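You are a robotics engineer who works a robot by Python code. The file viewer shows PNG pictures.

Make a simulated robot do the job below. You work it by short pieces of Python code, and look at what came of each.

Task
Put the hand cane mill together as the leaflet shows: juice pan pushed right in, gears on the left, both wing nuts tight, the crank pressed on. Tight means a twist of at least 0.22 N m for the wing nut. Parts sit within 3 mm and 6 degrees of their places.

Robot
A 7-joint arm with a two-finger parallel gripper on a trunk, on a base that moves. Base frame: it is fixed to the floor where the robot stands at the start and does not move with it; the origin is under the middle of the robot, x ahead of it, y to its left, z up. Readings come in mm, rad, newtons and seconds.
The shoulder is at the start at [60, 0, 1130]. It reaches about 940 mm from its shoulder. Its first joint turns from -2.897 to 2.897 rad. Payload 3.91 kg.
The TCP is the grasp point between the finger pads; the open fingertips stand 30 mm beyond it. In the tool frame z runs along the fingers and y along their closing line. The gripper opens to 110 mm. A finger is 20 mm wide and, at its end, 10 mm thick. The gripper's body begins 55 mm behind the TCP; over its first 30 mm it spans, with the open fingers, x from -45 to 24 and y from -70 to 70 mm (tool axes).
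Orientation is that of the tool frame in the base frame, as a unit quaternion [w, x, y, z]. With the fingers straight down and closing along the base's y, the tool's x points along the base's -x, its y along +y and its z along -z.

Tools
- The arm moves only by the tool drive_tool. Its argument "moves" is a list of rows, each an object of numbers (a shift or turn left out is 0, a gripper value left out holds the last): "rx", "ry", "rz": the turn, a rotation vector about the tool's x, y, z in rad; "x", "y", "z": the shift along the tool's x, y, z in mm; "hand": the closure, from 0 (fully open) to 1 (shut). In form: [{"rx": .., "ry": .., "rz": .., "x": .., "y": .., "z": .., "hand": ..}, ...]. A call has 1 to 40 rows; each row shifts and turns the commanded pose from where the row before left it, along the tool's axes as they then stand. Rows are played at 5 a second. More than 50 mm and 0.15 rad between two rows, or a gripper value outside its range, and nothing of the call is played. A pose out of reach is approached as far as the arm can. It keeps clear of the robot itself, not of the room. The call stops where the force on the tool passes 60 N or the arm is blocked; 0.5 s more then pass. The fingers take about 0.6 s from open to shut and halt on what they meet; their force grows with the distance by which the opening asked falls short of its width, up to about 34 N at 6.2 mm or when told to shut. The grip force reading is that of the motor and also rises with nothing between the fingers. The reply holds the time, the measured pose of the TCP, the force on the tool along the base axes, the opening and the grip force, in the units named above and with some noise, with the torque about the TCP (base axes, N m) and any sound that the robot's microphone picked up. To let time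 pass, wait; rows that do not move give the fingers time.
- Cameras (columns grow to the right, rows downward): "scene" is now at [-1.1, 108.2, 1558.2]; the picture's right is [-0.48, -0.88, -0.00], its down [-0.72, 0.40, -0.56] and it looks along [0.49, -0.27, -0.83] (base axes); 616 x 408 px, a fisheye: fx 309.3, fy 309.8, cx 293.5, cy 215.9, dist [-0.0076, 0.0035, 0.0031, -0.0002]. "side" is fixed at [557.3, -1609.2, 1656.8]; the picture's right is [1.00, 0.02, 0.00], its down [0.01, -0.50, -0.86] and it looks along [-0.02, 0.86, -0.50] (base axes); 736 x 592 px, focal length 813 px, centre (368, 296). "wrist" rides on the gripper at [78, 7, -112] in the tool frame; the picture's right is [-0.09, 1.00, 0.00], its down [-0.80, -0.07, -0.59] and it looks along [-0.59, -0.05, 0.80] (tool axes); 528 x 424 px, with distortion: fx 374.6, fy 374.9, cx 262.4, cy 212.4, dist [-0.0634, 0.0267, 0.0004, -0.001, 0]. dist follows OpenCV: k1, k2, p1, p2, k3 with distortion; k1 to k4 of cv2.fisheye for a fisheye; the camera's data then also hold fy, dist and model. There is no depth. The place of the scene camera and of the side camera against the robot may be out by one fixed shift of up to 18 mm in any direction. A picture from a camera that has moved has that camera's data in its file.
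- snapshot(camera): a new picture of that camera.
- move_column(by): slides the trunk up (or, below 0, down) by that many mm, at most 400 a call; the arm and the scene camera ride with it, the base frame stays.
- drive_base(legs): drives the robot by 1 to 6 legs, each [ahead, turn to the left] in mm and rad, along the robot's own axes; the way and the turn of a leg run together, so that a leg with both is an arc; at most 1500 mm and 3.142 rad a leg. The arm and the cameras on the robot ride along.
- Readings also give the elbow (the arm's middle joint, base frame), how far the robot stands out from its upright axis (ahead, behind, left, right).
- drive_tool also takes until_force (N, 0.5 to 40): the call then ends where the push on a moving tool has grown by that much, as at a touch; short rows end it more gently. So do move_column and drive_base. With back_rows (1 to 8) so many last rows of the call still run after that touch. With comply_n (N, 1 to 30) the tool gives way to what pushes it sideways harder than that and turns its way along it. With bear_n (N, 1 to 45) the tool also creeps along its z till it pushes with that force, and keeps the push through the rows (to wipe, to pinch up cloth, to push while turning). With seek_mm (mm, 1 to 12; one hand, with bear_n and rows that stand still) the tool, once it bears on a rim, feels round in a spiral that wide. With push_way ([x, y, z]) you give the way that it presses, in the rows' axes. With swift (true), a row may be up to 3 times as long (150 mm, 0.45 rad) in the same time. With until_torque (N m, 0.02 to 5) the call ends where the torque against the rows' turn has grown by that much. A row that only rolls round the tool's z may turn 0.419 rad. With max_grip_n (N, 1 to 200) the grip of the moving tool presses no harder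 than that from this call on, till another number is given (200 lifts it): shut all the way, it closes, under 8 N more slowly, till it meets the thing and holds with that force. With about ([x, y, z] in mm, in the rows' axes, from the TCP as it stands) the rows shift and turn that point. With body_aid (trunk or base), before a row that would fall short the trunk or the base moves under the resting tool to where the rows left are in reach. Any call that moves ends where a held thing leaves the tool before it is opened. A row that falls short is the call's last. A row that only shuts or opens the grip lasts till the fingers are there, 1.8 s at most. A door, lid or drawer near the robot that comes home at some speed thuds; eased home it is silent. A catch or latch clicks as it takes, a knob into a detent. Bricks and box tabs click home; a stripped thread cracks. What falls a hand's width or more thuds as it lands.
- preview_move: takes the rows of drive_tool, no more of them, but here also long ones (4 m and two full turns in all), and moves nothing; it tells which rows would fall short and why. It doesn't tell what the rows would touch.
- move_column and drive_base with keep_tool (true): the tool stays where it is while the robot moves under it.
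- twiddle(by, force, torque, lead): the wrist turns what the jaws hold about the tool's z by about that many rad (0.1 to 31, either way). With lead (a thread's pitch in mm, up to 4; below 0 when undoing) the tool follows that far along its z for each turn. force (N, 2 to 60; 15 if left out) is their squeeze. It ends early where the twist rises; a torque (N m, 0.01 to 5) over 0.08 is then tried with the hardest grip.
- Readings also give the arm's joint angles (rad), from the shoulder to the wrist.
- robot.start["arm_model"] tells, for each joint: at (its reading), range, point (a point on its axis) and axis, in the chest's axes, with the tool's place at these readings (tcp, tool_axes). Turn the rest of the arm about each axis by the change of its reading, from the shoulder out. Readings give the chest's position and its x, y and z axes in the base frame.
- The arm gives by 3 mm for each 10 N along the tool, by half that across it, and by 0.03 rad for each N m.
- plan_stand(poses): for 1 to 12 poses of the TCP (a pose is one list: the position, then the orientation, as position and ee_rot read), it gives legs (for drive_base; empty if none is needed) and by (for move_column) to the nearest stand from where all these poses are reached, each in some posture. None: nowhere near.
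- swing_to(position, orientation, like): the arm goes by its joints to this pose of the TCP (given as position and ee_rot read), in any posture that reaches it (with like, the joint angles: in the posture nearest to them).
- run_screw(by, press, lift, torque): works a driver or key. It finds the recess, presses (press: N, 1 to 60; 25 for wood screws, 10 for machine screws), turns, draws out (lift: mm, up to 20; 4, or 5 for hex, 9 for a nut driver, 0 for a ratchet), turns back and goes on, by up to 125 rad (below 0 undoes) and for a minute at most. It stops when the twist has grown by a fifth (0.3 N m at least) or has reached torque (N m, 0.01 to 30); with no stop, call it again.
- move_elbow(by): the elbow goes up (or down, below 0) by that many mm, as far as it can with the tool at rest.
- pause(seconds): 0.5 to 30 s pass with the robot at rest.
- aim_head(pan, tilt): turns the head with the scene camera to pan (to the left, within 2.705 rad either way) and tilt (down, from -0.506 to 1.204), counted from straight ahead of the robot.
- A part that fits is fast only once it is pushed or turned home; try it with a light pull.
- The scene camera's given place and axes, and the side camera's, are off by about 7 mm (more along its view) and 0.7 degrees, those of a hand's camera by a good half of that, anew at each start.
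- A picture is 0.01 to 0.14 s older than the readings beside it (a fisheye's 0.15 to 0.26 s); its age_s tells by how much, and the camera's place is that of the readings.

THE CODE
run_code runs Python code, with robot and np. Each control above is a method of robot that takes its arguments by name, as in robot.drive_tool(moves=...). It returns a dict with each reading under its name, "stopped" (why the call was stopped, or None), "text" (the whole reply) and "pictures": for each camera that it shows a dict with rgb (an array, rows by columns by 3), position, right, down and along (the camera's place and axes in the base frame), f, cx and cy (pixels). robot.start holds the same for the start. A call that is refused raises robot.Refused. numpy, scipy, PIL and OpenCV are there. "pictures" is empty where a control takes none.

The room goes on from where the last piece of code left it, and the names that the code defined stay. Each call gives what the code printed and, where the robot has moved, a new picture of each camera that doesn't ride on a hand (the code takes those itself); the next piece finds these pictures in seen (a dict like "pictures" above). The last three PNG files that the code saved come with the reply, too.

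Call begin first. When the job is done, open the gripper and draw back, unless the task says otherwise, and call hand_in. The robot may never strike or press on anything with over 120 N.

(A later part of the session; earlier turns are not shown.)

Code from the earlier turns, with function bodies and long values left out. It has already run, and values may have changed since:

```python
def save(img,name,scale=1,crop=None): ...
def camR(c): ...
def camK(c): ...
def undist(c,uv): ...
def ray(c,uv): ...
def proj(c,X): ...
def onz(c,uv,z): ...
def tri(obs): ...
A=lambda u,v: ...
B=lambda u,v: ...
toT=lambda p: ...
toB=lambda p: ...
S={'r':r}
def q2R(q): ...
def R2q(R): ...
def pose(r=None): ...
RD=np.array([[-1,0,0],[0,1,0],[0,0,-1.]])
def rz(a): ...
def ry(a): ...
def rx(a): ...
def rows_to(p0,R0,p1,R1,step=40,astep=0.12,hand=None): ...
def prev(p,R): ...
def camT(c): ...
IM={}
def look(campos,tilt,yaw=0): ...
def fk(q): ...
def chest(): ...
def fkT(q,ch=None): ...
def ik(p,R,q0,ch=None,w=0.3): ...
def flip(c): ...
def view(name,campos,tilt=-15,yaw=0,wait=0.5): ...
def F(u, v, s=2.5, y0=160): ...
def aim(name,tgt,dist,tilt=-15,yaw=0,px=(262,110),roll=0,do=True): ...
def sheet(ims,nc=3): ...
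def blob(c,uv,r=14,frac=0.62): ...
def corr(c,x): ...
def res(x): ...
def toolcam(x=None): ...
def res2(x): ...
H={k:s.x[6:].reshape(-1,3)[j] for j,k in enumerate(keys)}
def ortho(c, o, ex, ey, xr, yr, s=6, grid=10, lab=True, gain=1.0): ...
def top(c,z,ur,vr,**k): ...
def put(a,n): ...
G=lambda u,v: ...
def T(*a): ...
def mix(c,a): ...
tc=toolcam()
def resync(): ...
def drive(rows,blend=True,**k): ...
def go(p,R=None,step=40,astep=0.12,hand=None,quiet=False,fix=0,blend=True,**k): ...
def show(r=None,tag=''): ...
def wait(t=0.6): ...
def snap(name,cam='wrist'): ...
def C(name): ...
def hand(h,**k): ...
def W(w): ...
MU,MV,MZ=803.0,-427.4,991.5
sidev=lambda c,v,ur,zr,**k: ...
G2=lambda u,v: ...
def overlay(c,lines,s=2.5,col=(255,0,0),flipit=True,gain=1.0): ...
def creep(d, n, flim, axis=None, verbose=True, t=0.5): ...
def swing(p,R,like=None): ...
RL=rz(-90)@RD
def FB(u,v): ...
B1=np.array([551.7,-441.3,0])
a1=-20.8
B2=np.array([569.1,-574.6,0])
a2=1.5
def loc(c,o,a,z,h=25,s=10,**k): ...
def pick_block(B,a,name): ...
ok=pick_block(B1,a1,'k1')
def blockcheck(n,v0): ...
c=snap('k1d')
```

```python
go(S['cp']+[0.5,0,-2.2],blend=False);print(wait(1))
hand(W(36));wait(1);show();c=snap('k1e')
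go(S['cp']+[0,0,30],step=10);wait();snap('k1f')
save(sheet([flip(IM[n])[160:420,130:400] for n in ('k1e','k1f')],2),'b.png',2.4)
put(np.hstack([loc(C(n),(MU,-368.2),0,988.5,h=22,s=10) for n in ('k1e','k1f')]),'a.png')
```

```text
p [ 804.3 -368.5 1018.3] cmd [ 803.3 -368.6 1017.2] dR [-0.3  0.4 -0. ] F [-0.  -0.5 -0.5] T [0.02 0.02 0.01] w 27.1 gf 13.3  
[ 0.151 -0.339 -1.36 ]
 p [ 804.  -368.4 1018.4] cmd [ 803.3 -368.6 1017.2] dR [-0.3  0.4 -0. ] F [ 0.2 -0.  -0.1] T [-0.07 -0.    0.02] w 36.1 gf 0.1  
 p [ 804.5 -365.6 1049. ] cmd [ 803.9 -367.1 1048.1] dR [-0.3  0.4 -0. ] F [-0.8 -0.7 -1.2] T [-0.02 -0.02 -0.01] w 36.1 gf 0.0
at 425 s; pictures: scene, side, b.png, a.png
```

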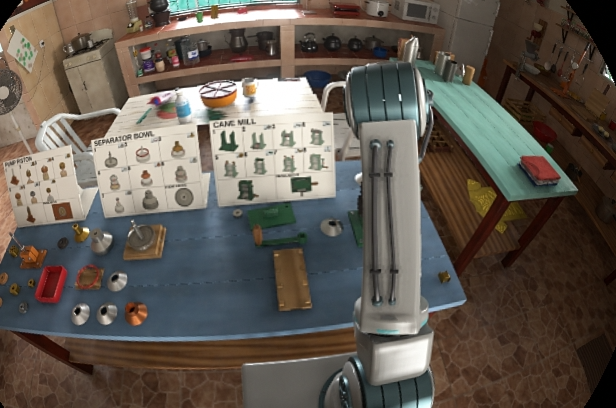

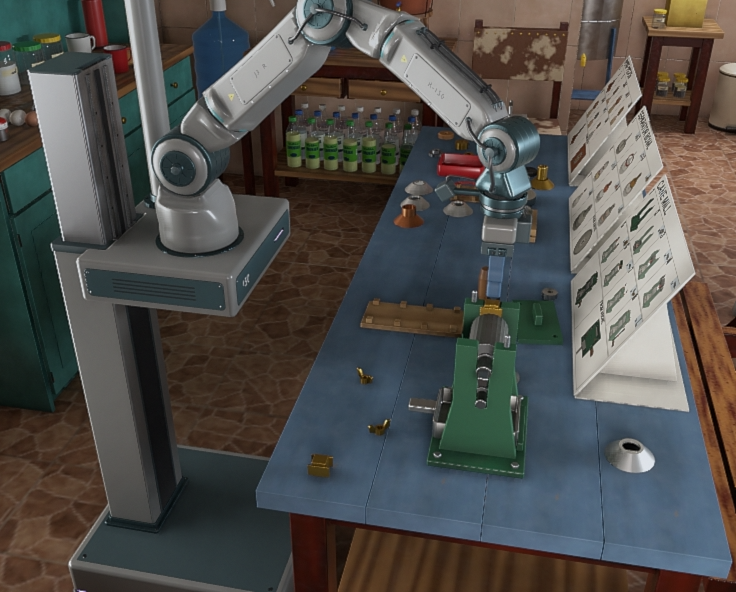

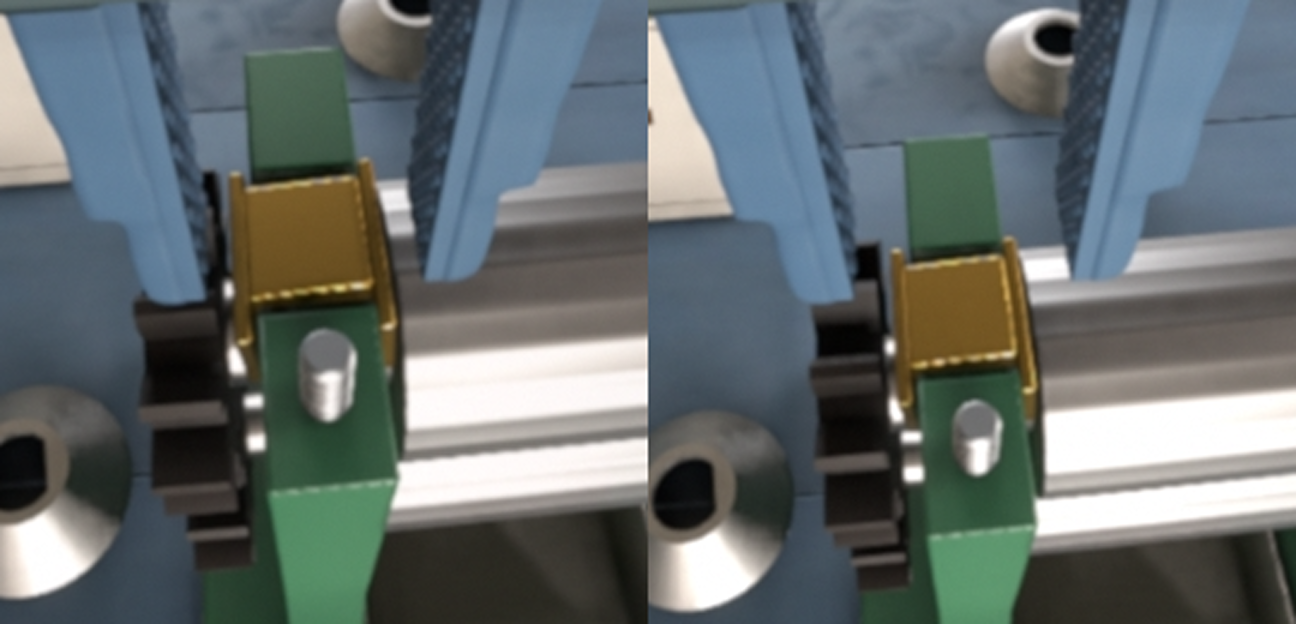

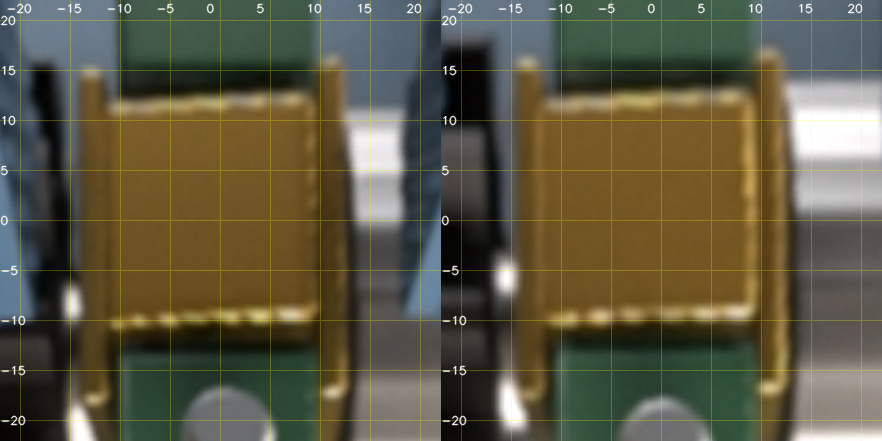

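```python
go((800,-368,1080),RD);go((600,-520,1060),RD)
ok=pick_block(B2,a2,'k2')
if ok:
    go((600,-540,1080),RD,step=30);go((MU,-487,1080),RD,step=30);go((MU,-487,1046),RD,step=10,fix=2);wait();c=snap('k2c');show()
    print(S['r']['joint angles']);blockcheck('k2c',-487)
save(sheet([flip(IM[n])[160:380,130:400] for n in ('k2b','k2c') if n in IM],2),'b.png',2.4)
```

```text
p [ 799.1 -366.7 1079.1] cmd [ 799.7 -367.6 1079.7] dR [-0.2  0.1 -0. ] F [ 0.  -0.7 -0.4] T [0.01 0.02 0.01] w 36.1 gf 0.1  
 p [ 602.7 -521.7 1061.3] cmd [ 600.9 -520.6 1060.4] dR [-0.2  0.1  0.1] F [0.4 0.5 0.7] T [ 0.03  0.02 -0.03] w 36.1 gf 0.1  
 p [ 569.  -575.2  824.5] cmd [ 569.1 -574.7  824.5] dR [-0.3 -0.1  0.2] F [ 0.7 -0.6  0. ] T [-0.01  0.04  0.  ] w 43.9 gf 0.1  
[-0.045  0.023 -0.14 ]
 p [ 569.1 -575.3  824.3] cmd [ 569.1 -574.7  824.5] dR [-0.3 -0.1  0.2] F [-0.   0.  -0.1] T [-0.01  0.01  0.01] w 26.8 gf 13.5  
 p [ 569.1 -575.8  860.6] cmd [ 569.1 -574.8  860.1] dR [-0.3 -0.1  0.2] F [-0.8 -0.1 -1.8] T [ 0.04 -0.01 -0.01] w 26.8 gf 13.9  
 p [ 569.4 -575.5  860.8] cmd [ 569.1 -574.8  860.1] dR [-0.3 -0.1  0.2] F [ 0.1  0.2 -1.4] T [-0.   -0.03  0.  ] w 26.8 gf 14.1  
 p [ 601.8 -540.7 1081. ] cmd [ 600.6 -540.2 1080.3] dR [ 0.1 -0.1  0.1] F [ 0.7 -0.9 -1.9] T [0.04 0.03 0.01] w 26.8 gf 13.6  
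 p [ 804.  -487.4 1080.5] cmd [ 803.3 -487.1 1080.2] dR [ 0.1 -0.1  0.1] F [-0.3  0.4 -1.3] T [-0.01 -0.01  0.  ] w 26.8 gf 13.9  
 p [ 802.6 -489.2 1044.8] cmd [ 802.9 -487.4 1045.8] dR [ 0.   0.  -0.4] F [-0.1 -0.8 -1.3] T [-0.01  0.02 -0.02] w 26.8 gf 13.2  
 p [ 802.7 -489.2 1045.1] cmd [ 802.9 -487.4 1045.8] dR [ 0.   0.  -0.4] F [ 0.2  0.1 -1.5] T [-0.02  0.03 -0.01] w 26.8 gf 13.1  
[0.227, 0.846, -0.452, 1.21, 0.365, 1.166, -0.691]
at 444 s; pictures: scene, side, a.png, b.png
```

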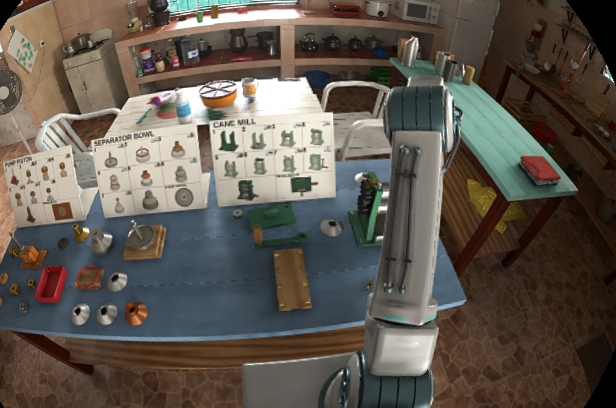

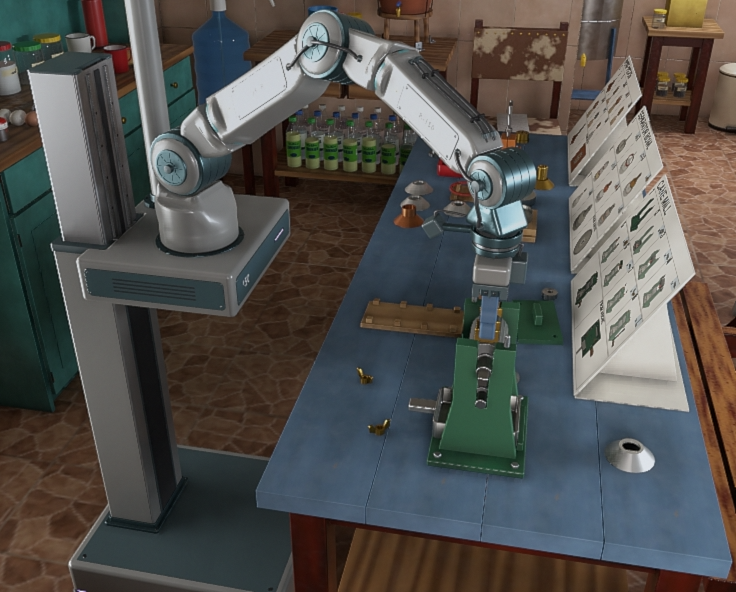

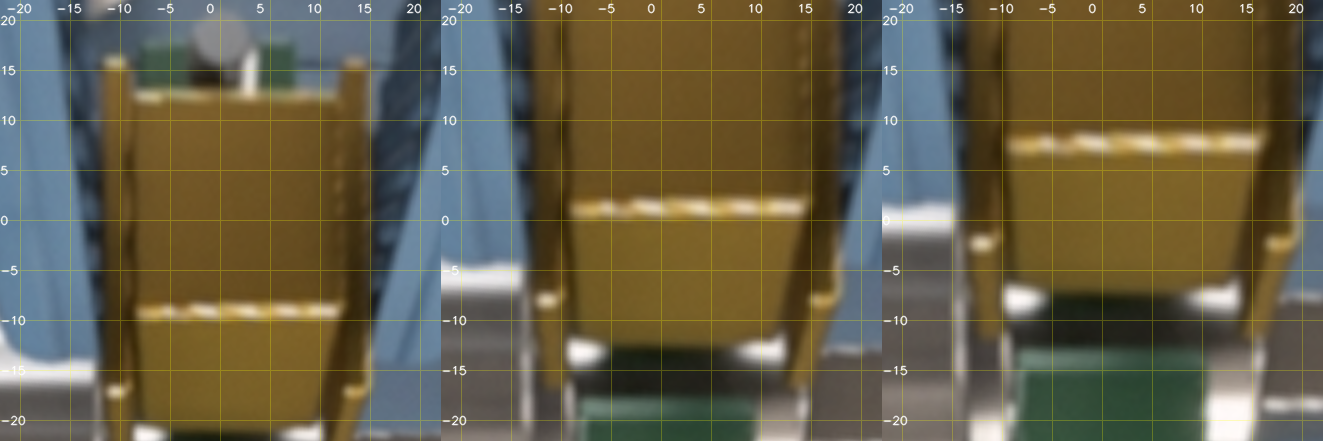

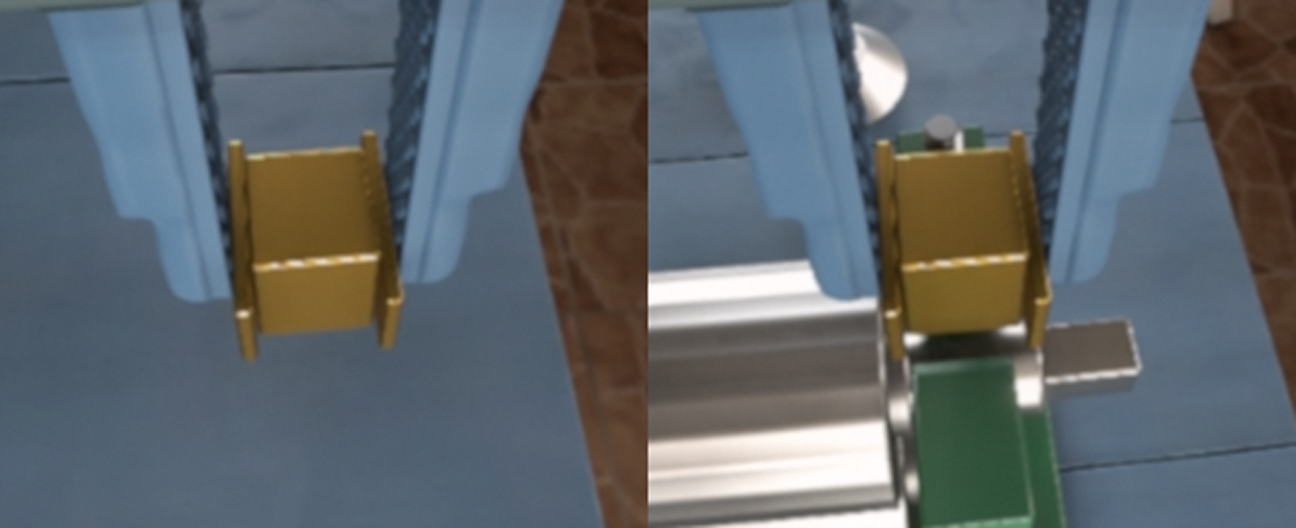

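```python
go((803.1,-486.6,1040),step=4,blend=False)
go((803.1,-486.6,1014),step=2,until_force=5,blend=False);print(wait(1));show();c=snap('k2d')
save(flip(c)[160:380,130:400],'a.png',3)
```

```text
p [ 803.9 -486.1 1040.4] cmd [ 803.1 -486.6 1040. ] dR [ 0.1  0.1 -0.4] F [ 0.5  0.4 -1.1] T [ 0.05 -0.01  0.03] w 26.8 gf 13.5  
 p [ 803.  -487.2 1014.6] cmd [ 803.1 -486.6 1014. ] dR [-0.   0.1 -0.4] F [-0.9 -1.5 -1.5] T [-0.11 -0.01  0.02] w 26.8 gf 13.6  
[-0.14  -2.563 -1.62 ]
 p [ 803.1 -487.2 1014.6] cmd [ 803.1 -486.6 1014. ] dR [-0.1 -0.  -0.3] F [-0.1 -2.6 -1.6] T [-0.07  0.03  0.04] w 26.8 gf 13.8
at 448 s; pictures: scene, side, a.png
```

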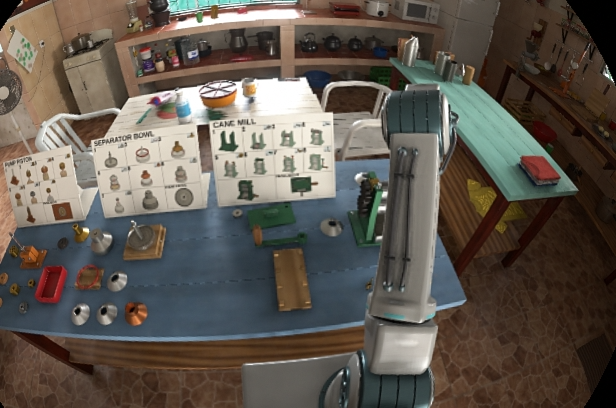

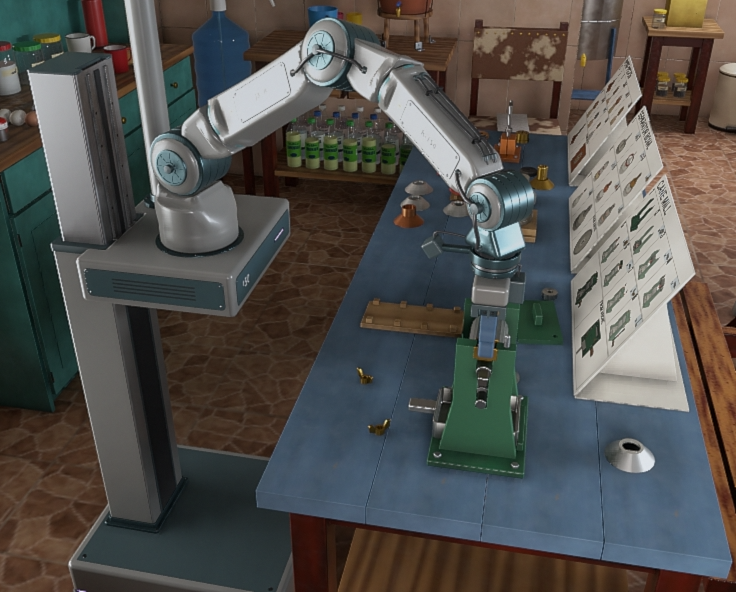

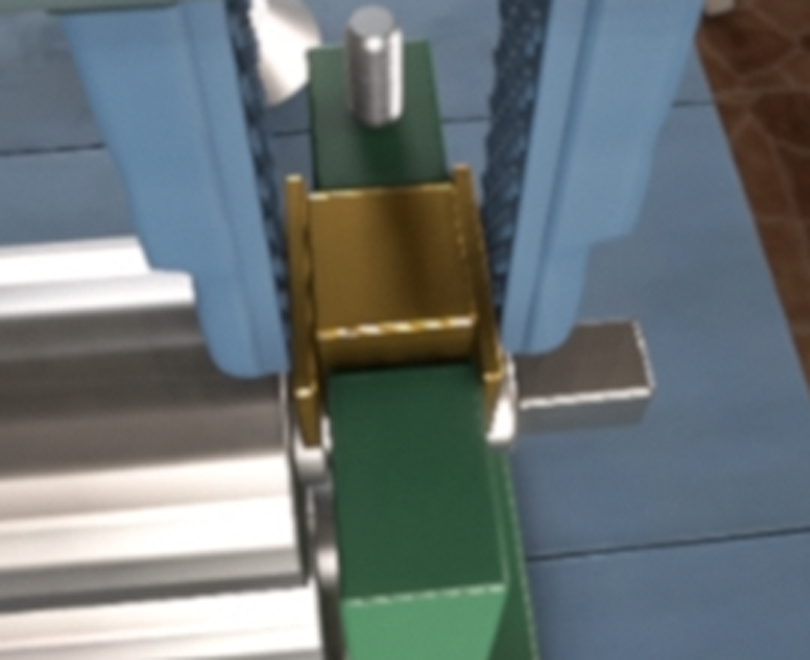

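```python
go(S['cp']+[0,-0.7,-1.5],blend=False);print(wait(1))
hand(W(36));wait(1);show()
go(S['cp']+[0,0,50],step=10,hand=None);hand(0)
aim('k3',(803,-427,990),210,-15,0);aim('k4',(803,-427,990),220,25,0)
put(np.vstack([top(C(n),MZ,(750,860),(-530,-330),s=5.5,gain=1.2) for n in ('k3','k4')]),'a.png')
go((800,-250,1120),RD)
CAPc=(H['hr']+H['hl'])/2;print(CAPc)
aim('c0',(885.4,-67,788),240,-12,0);aim('c1',(885.4,-67,788),240,-5,-80)
put(np.vstack([top(C(n),788,(825,945),(-150,15),s=5.5,gain=1.4) for n in ('c0','c1')]),'b.png');print(S['r']['joint angles'])
```

```text
p [ 803.3 -486.6 1012.1] cmd [ 803.1 -487.3 1012.5] dR [-0.1 -0.  -0.3] F [-0.2 -1.3 -1.1] T [-0.06 -0.02  0.04] w 26.8 gf 12.8  
[ 0.256 -0.706 -0.57 ]
 p [ 802.6 -486.3 1012.5] cmd [ 803.1 -487.3 1012.5] dR [0.1 0.  0.2] F [-0.  -0.3 -0.5] T [ 0.    0.   -0.02] w 35.6 gf 0.1  
 p [ 802.8 -486.6 1064.4] cmd [ 803.  -487.2 1062.8] dR [0.1 0.  0.2] F [-0.3  0.5  0.2] T [0.01 0.   0.02] w 35.6 gf 0.1  
 p [ 801.4 -249.7 1119.2] cmd [ 800.5 -249.9 1119.7] dR [-0.1 -0.  -0.2] F [ 0.8  0.  -0.3] T [-0.01  0.01 -0.01] w 110.0 gf 0.1  
[885.707 -67.984 790.24 ]
[-0.44, 1.131, -0.527, 1.133, 0.661, 1.044, 1.213]
at 466 s; pictures: scene, side, a.png, b.png
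```

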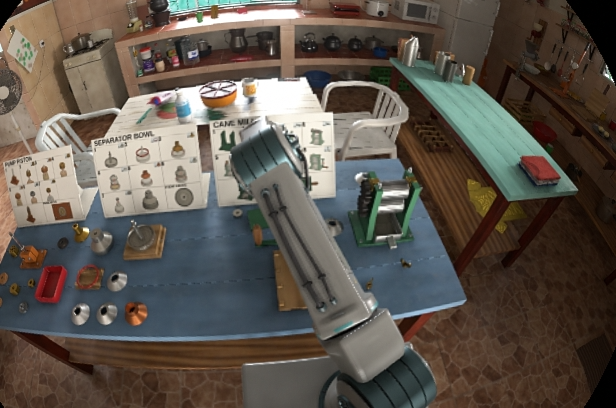

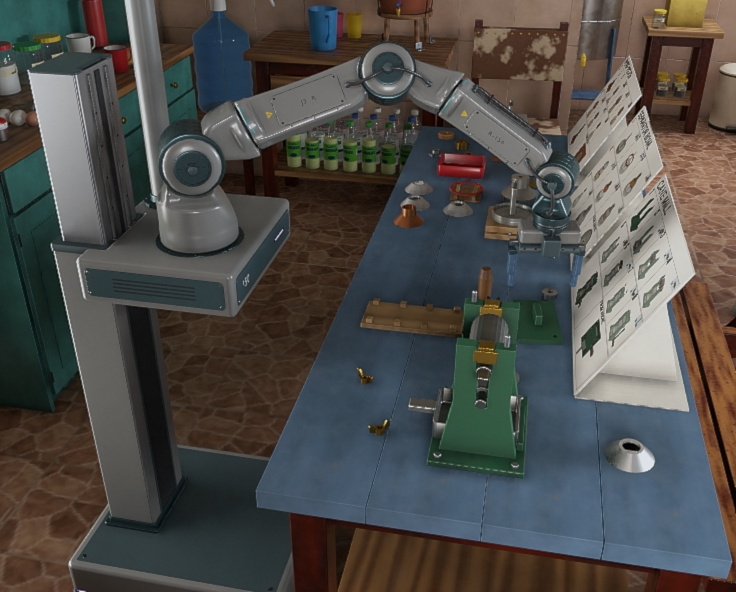

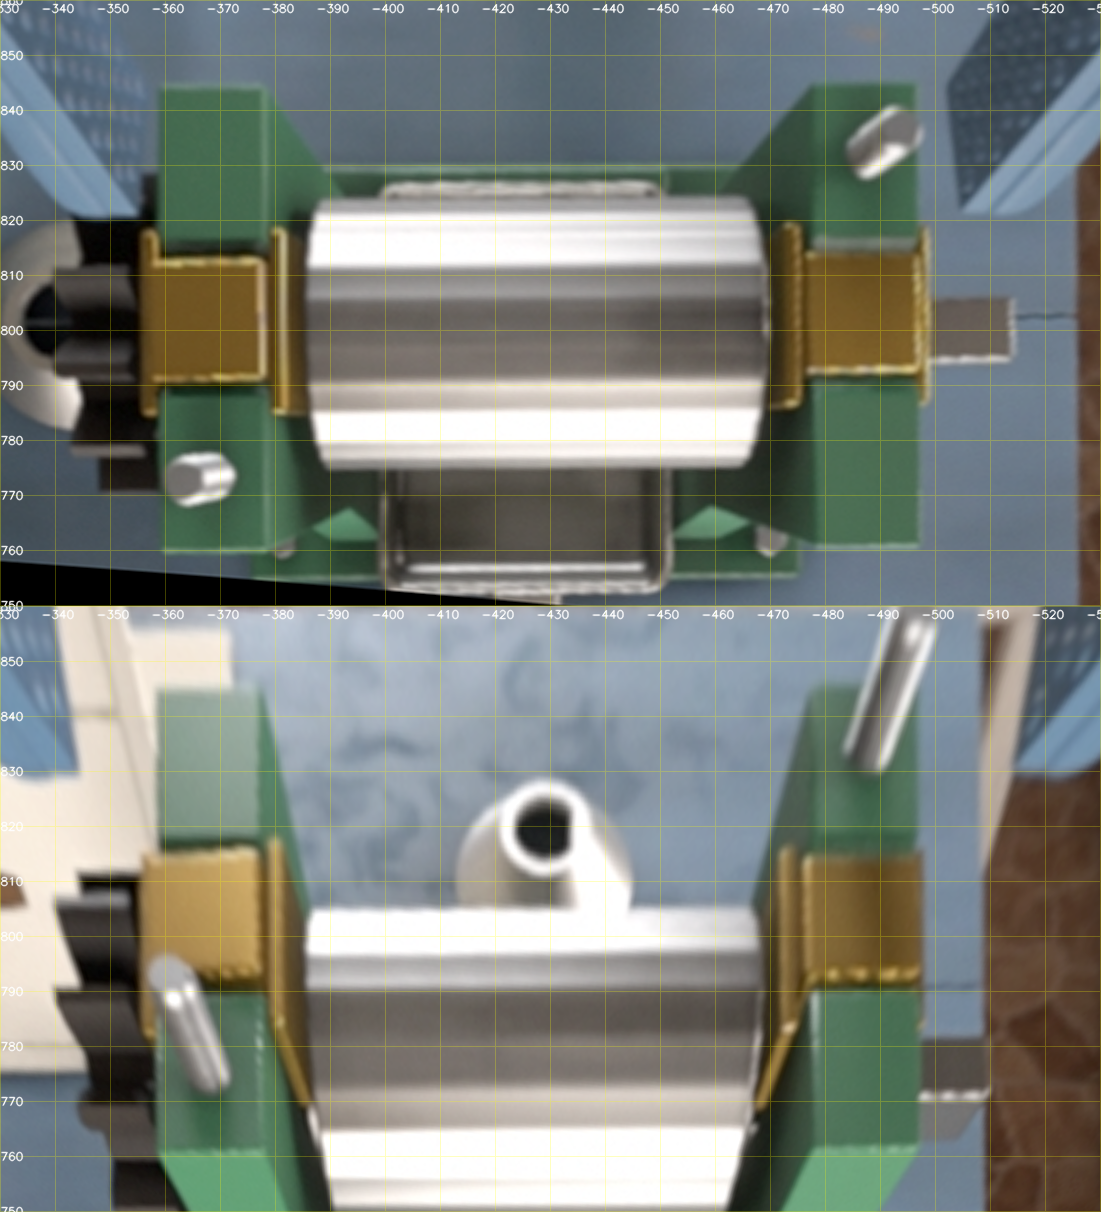

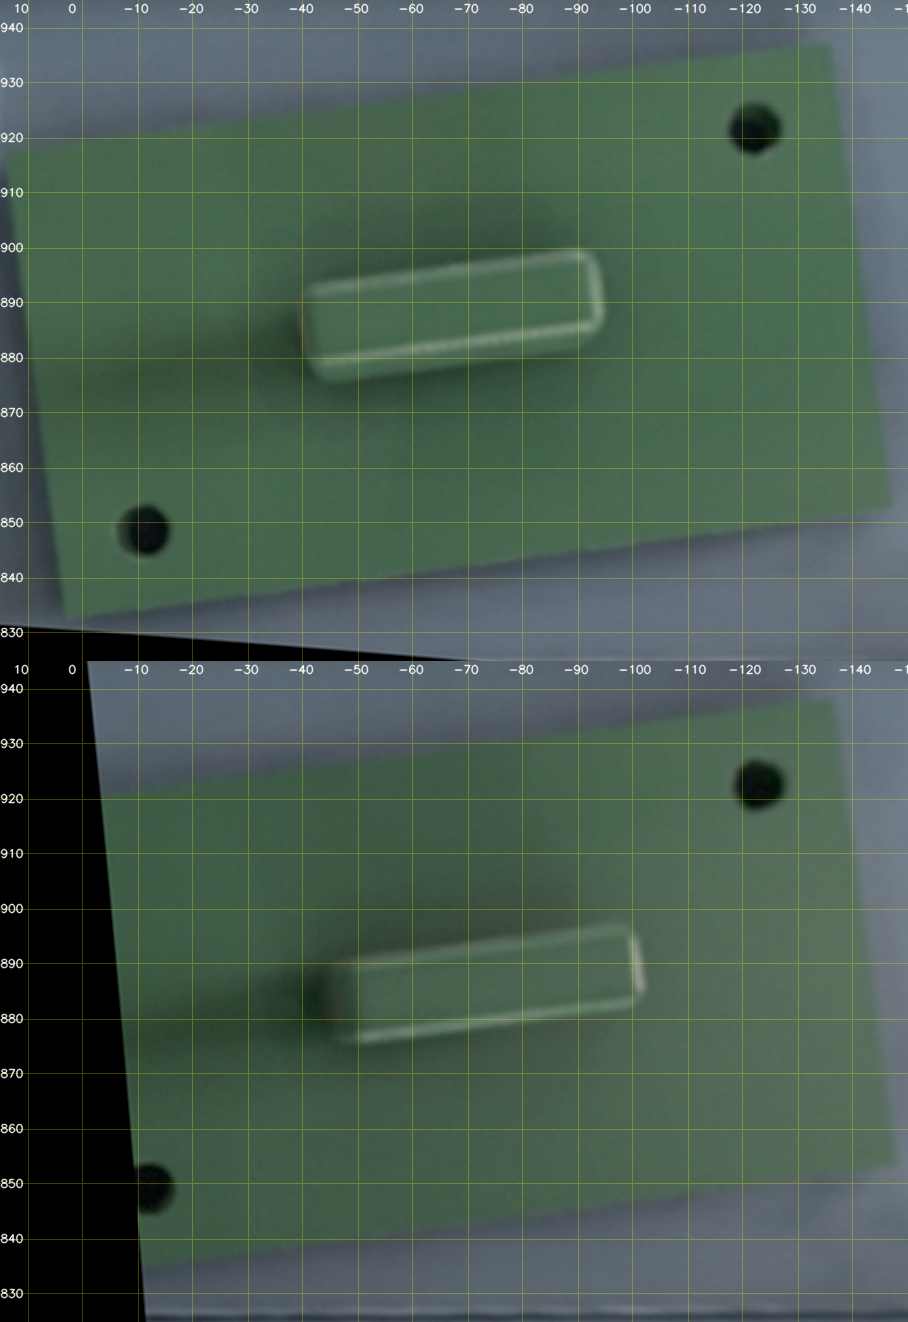

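```python
ac=7.4;Rc_=rz(ac)@RL;cc=np.array([885.35,-67.1,0]);g3=cc+rz(ac)@[0,8,0]+[0,0,820.5]
go(g3+[0,0,60],Rc_,hand=W(36),fix=2)
go(g3,step=10,until_force=5)
if not S['r']['stopped']:
    hand(W(20),max_grip_n=200);hand(1.0);print(wait(1));show();snap('c2')
    go(g3+[0,0,40],step=8);print(wait(1.5));show();snap('c3')
    save(sheet([flip(IM[n])[160:] for n in ('c2','c3')],1),'a.png',2)
```

```text
p [883.6 -58.9 880.1] cmd [884.2 -59.1 880.4] dR [-0.2 -0.3  0.1] F [0.5 0.2 0.3] T [ 0.06  0.02 -0.01] w 51.0 gf 0.1  
 p [885.1 -58.9 819.6] cmd [884.4 -59.1 820.4] dR [-0.2  0.3 -0.1] F [-0.6 -0.2 -0.5] T [-0.   -0.03  0.02] w 36.3 gf 0.1  
[0.021 1.618 1.16 ]
 p [885.3 -59.  819.7] cmd [884.4 -59.1 820.4] dR [-0.1  0.2  0.1] F [0.  1.6 1.2] T [-0.02 -0.03 -0.01] w 13.7 gf 34.3  
 p [884.5 -59.  860.4] cmd [884.3 -59.1 860.5] dR [-0.   0.3  0.1] F [-0.2 -0.3 -7.3] T [ 0.05  0.03 -0.01] w 13.7 gf 33.5  
[ 0.19   0.074 -7.35 ]
 p [884.6 -59.  859.9] cmd [884.3 -59.1 860.5] dR [-0.   0.3  0.1] F [ 0.2  0.1 -7.4] T [ 0.07  0.01 -0.01] w 13.7 gf 33.8
at 477 s; pictures: scene, side, a.png
```

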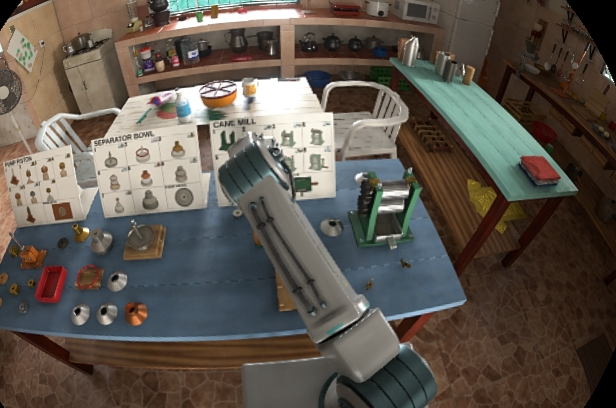

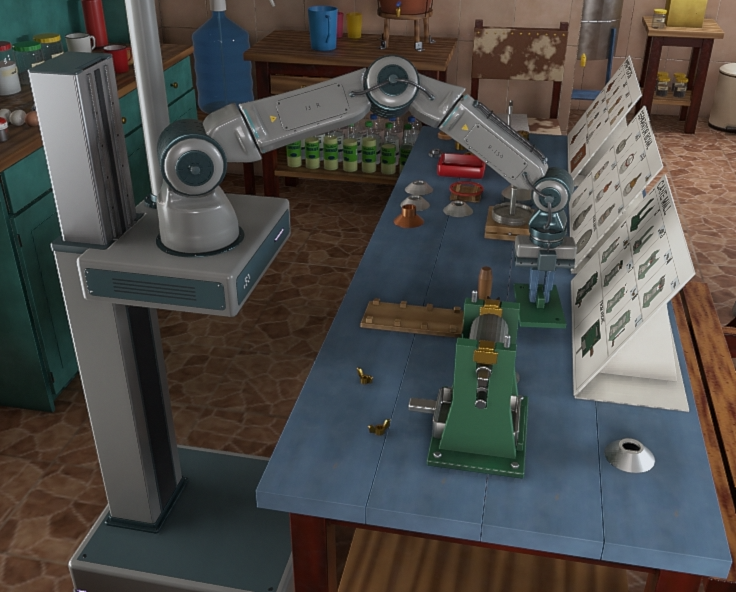

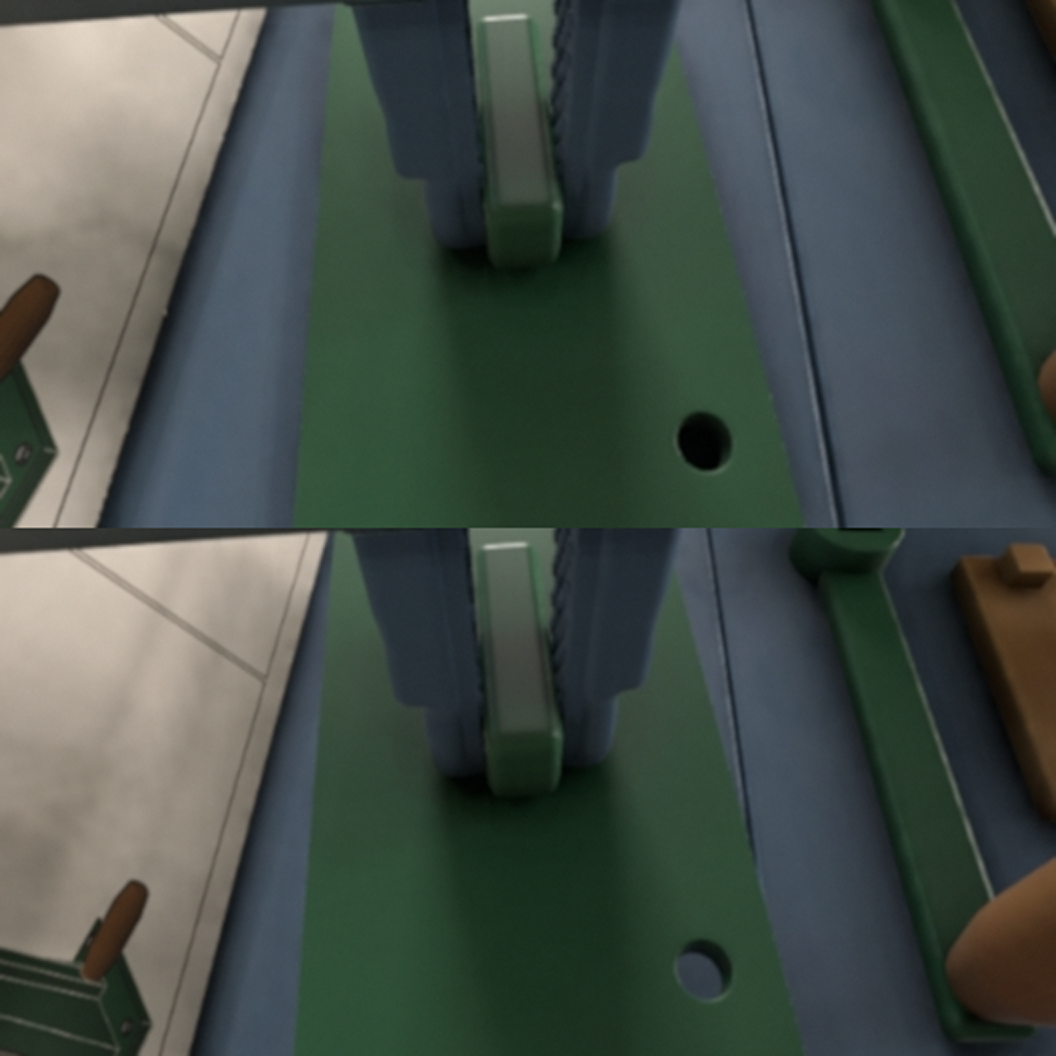

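```python
c=dict(tc);c['rgb']=IM['c3']['rgb']
hl_t=onz(c,F(704,441.5,2),32.3);print('hole in tool',hl_t)
print('edges',[onz(c,F(u,v-528,2),32.3).round(1) for u,v in [(296,1050),(322,680),(802,1040),(712,680)]])
STL=np.array([773.9,-368.2,1009.8]);STR=np.array([832.2,-487.1,1009.8])
tgt=STL-RL@hl_t;print(tgt)
go((870,-90,1090),RL,step=25)
go((tgt[0],tgt[1],1090),RL,step=25)
go((tgt[0],tgt[1],1055),RL,step=8,fix=2);print(wait(1));c=snap('c4');show()
z=c['tool'][0][2]
put(np.hstack([loc(C('c4'),STL,0,zz,h=12,s=18,gain=1.4) for zz in (z-32.3,z-40.5,1009.8)]),'a.png');save(flip(c)[160:],'b.png',2)
```

```text
hole in tool [ 50.444 -29.125  32.3  ]
edges [array([57.4, 42.4, 32.3]), array([-17.1,  43.1,  32.3]), array([ 63.3, -43.4,  32.3]), array([ -9.7, -44.4,  32.3])]
[ 803.025 -418.644 1042.1  ]
 p [ 870.5  -89.2 1090.4] cmd [ 870.2  -89.7 1090.1] dR [ 0.1 -0.2 -0.2] F [ 0.1  0.5 -7.2] T [0.06 0.   0.  ] w 13.7 gf 33.6  
 p [ 804.2 -418.5 1090.6] cmd [ 803.4 -418.6 1090.2] dR [-0.1  0.2 -0. ] F [ 0.1 -0.6 -8.1] T [ 0.07 -0.01  0.01] w 13.7 gf 34.2  
 p [ 802.6 -418.  1054.3] cmd [ 803.  -418.5 1054.9] dR [-0.1  0.2 -0. ] F [-0.7  0.4 -8.5] T [ 0.05 -0.   -0.02] w 13.7 gf 34.0  
[-0.212 -0.007 -7.41 ]
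 p [ 802.6 -418.  1054.3] cmd [ 803.  -418.5 1054.9] dR [-0.1  0.2 -0. ] F [-0.2 -0.  -7.4] T [0.05 0.01 0.  ] w 13.7 gf 33.4
at 487 s; pictures: scene, side, a.png, b.png
```

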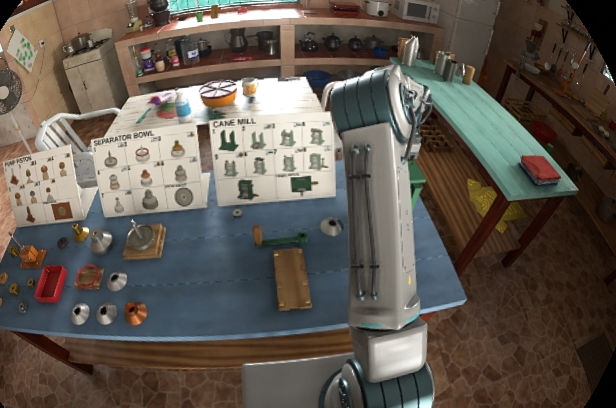

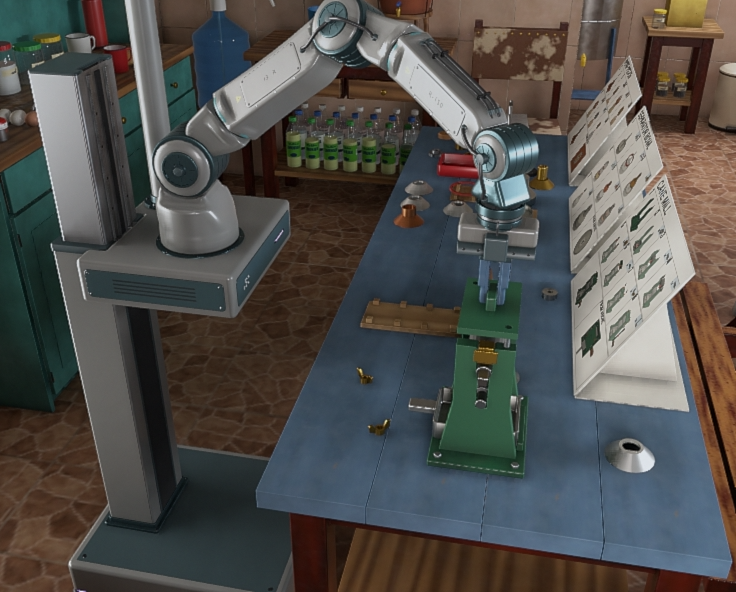

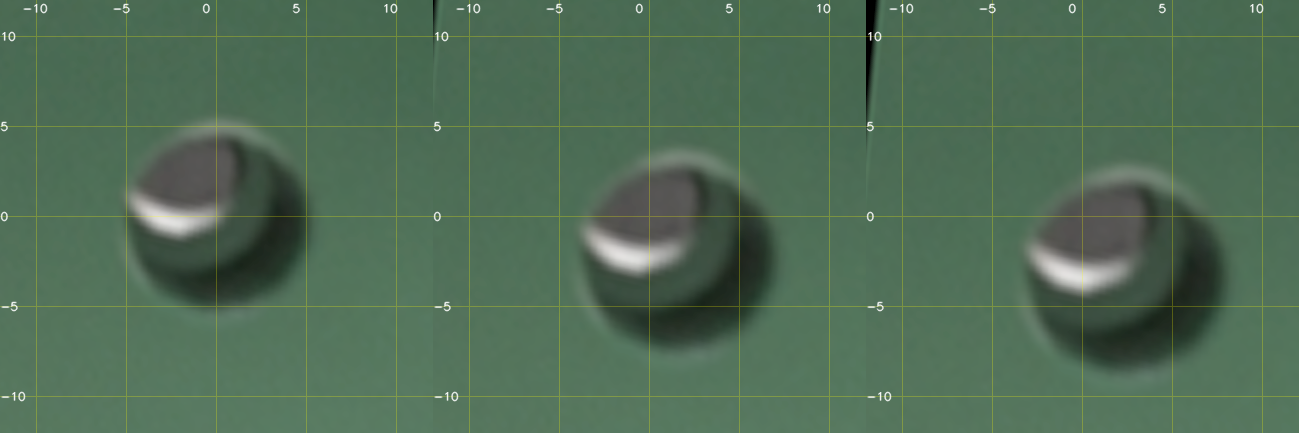

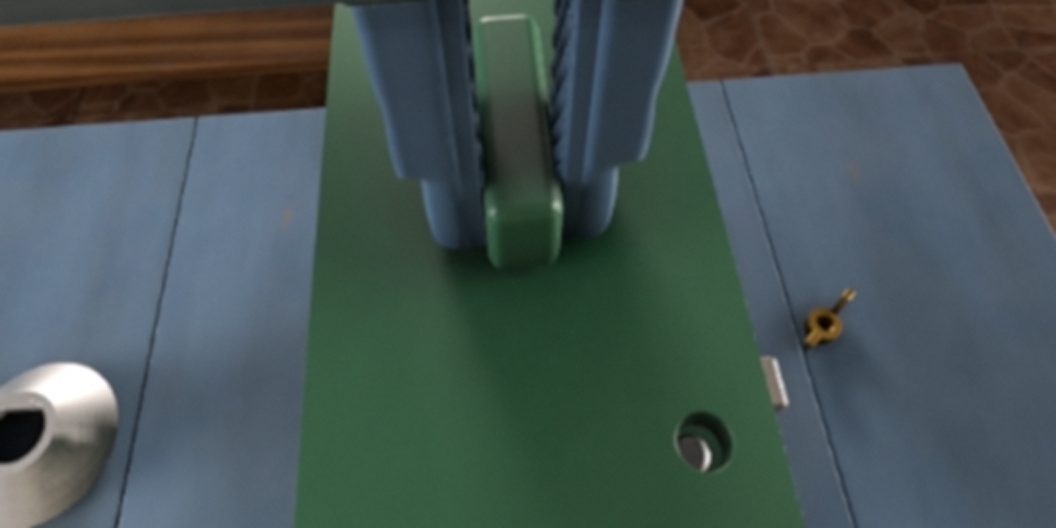

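```python
go((803.1,-418.5,1036),step=2,until_force=6,blend=False);print(wait(1));show()
if S['cp'][2]<1037: creep([0,0,-1],9,7)
c=snap('c5');save(flip(c)[160:],'b.png',2)
```

```text
p [ 802.8 -417.9 1036.1] cmd [ 803.1 -418.5 1036. ] dR [-0.1  0.2 -0. ] F [-0.8 -0.5 -7.7] T [ 0.06  0.   -0.02] w 13.7 gf 34.4  
[ 0.086  0.086 -7.27 ]
 p [ 802.7 -418.7 1037. ] cmd [ 803.1 -418.5 1036. ] dR [-0.1  0.2 -0. ] F [ 0.1  0.1 -7.3] T [ 0.09 -0.    0.03] w 13.7 gf 33.7  
 cmd [ 803.1 -418.5 1035. ] p [ 802.7 -418.7 1037. ] F [ 0.3 -0.3 -7.1] T [ 0.05  0.01 -0.02] 
 cmd [ 803.1 -418.5 1034. ] p [ 803.3 -418.1 1033.9] F [ 0.4  0.1 -7.4] T [ 0.1  -0.01 -0.01] 
 cmd [ 803.1 -418.5 1033. ] p [ 802.  -418.6 1033.6] F [ 0.3 -0.5 -5.5] T [ 0.17 -0.    0.02] 
 cmd [ 803.1 -418.5 1032. ] p [ 801.7 -418.7 1033.5] F [ 1.4 -1.  -2.9] T [ 0.23 -0.06 -0.07] 
 cmd [ 803.1 -418.5 1031. ] p [ 802.2 -419.4 1033.8] F [ 2.3 -1.3  0.1] T [ 0.32 -0.04 -0.1 ]
at 496 s; pictures: scene, side, b.png
```

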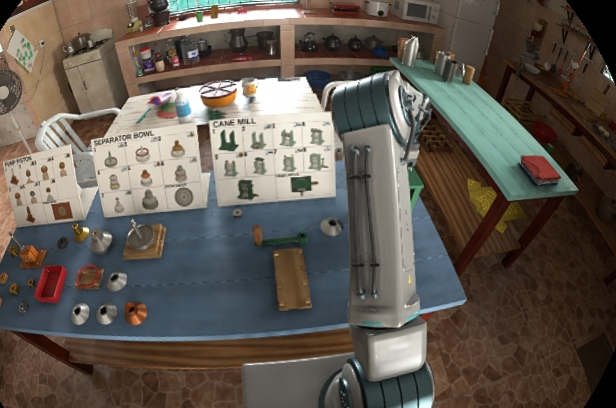

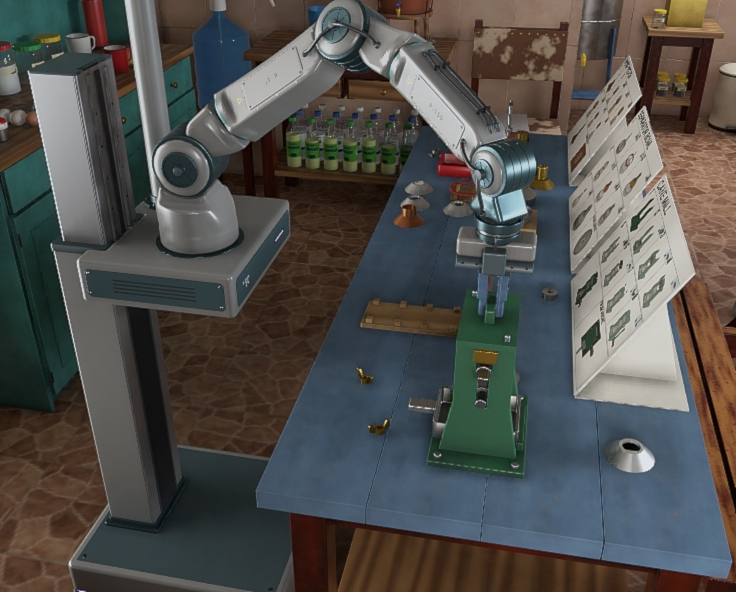

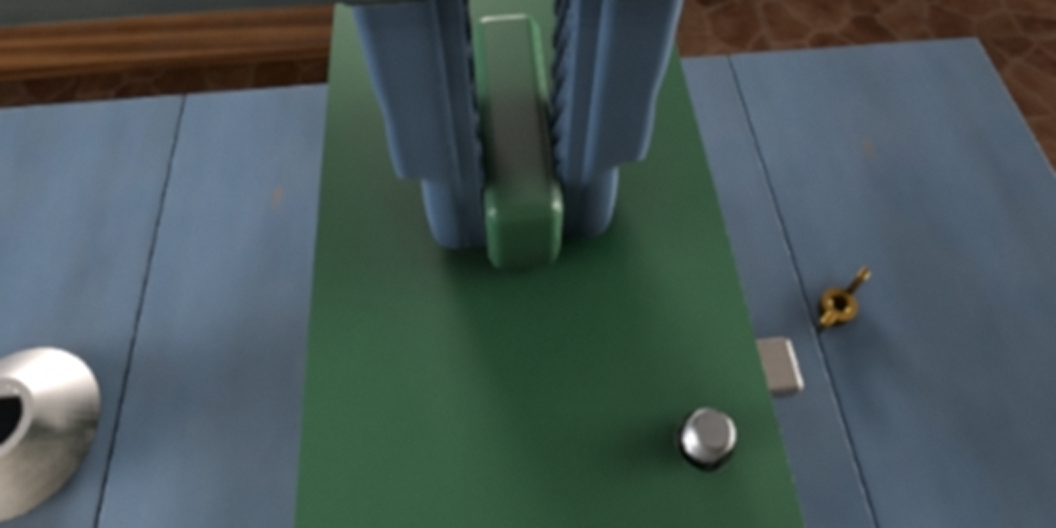

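```python
hand(W(18));hand(W(34));show();resync()
go((803,-418.5,1100),step=15);hand(0)
aim('c6',(803,-427,1000),210,-15,0);aim('c7',(803,-427,1000),230,40,0)
save(flip(IM['c7'])[160:],'a.png',2.5)
go((640,-400,1080),RD)
N1=np.array([587,-325,790.]);N2=np.array([637,-455,790.])
aim('n0',N1,185,-15,0,px=(262,95));aim('n1',N1,185,20,-60,px=(262,95))
go((600,-400,930),RD)
aim('n2',N2,200,-10,0,px=(262,95));aim('n3',N2,185,25,-20,px=(262,95))
save(sheet([flip(IM[n])[200:,130:400] for n in ('n0','n1','n2','n3')],2),'b.png',2.5);print(S['r']['joint angles'])
```

```text
p [ 801.9 -419.3 1033.7] cmd [ 803.1 -418.5 1031. ] dR [ 0.8  0.1 -0.3] F [-0.2 -0.  -0.1] T [-0.    0.01  0.01] w 33.7 gf 0.1  
 p [ 801.2 -416.  1097.5] cmd [ 802.1 -417.3 1098.8] dR [-0.6 -0.2  0.4] F [-0.6 -0.2  0.3] T [-0.01  0.03 -0.01] w 33.7 gf 0.2  
 p [ 640.2 -400.8 1079.7] cmd [ 640.1 -400.3 1079.9] dR [-0.   0.1 -0.2] F [0.5 0.7 0.1] T [ 0.03  0.02 -0.04] w 109.9 gf 0.0  
 p [ 599.1 -400.3  930. ] cmd [ 599.7 -400.1  930. ] dR [-0.2 -0.2  0.3] F [-0.2  0.3 -0.5] T [-0.02  0.01  0.02] w 109.9 gf 0.0  
[0.908, 0.778, 0.309, 2.232, 0.216, -0.258, -0.607]
at 520 s; pictures: scene, side, a.png, b.png
```

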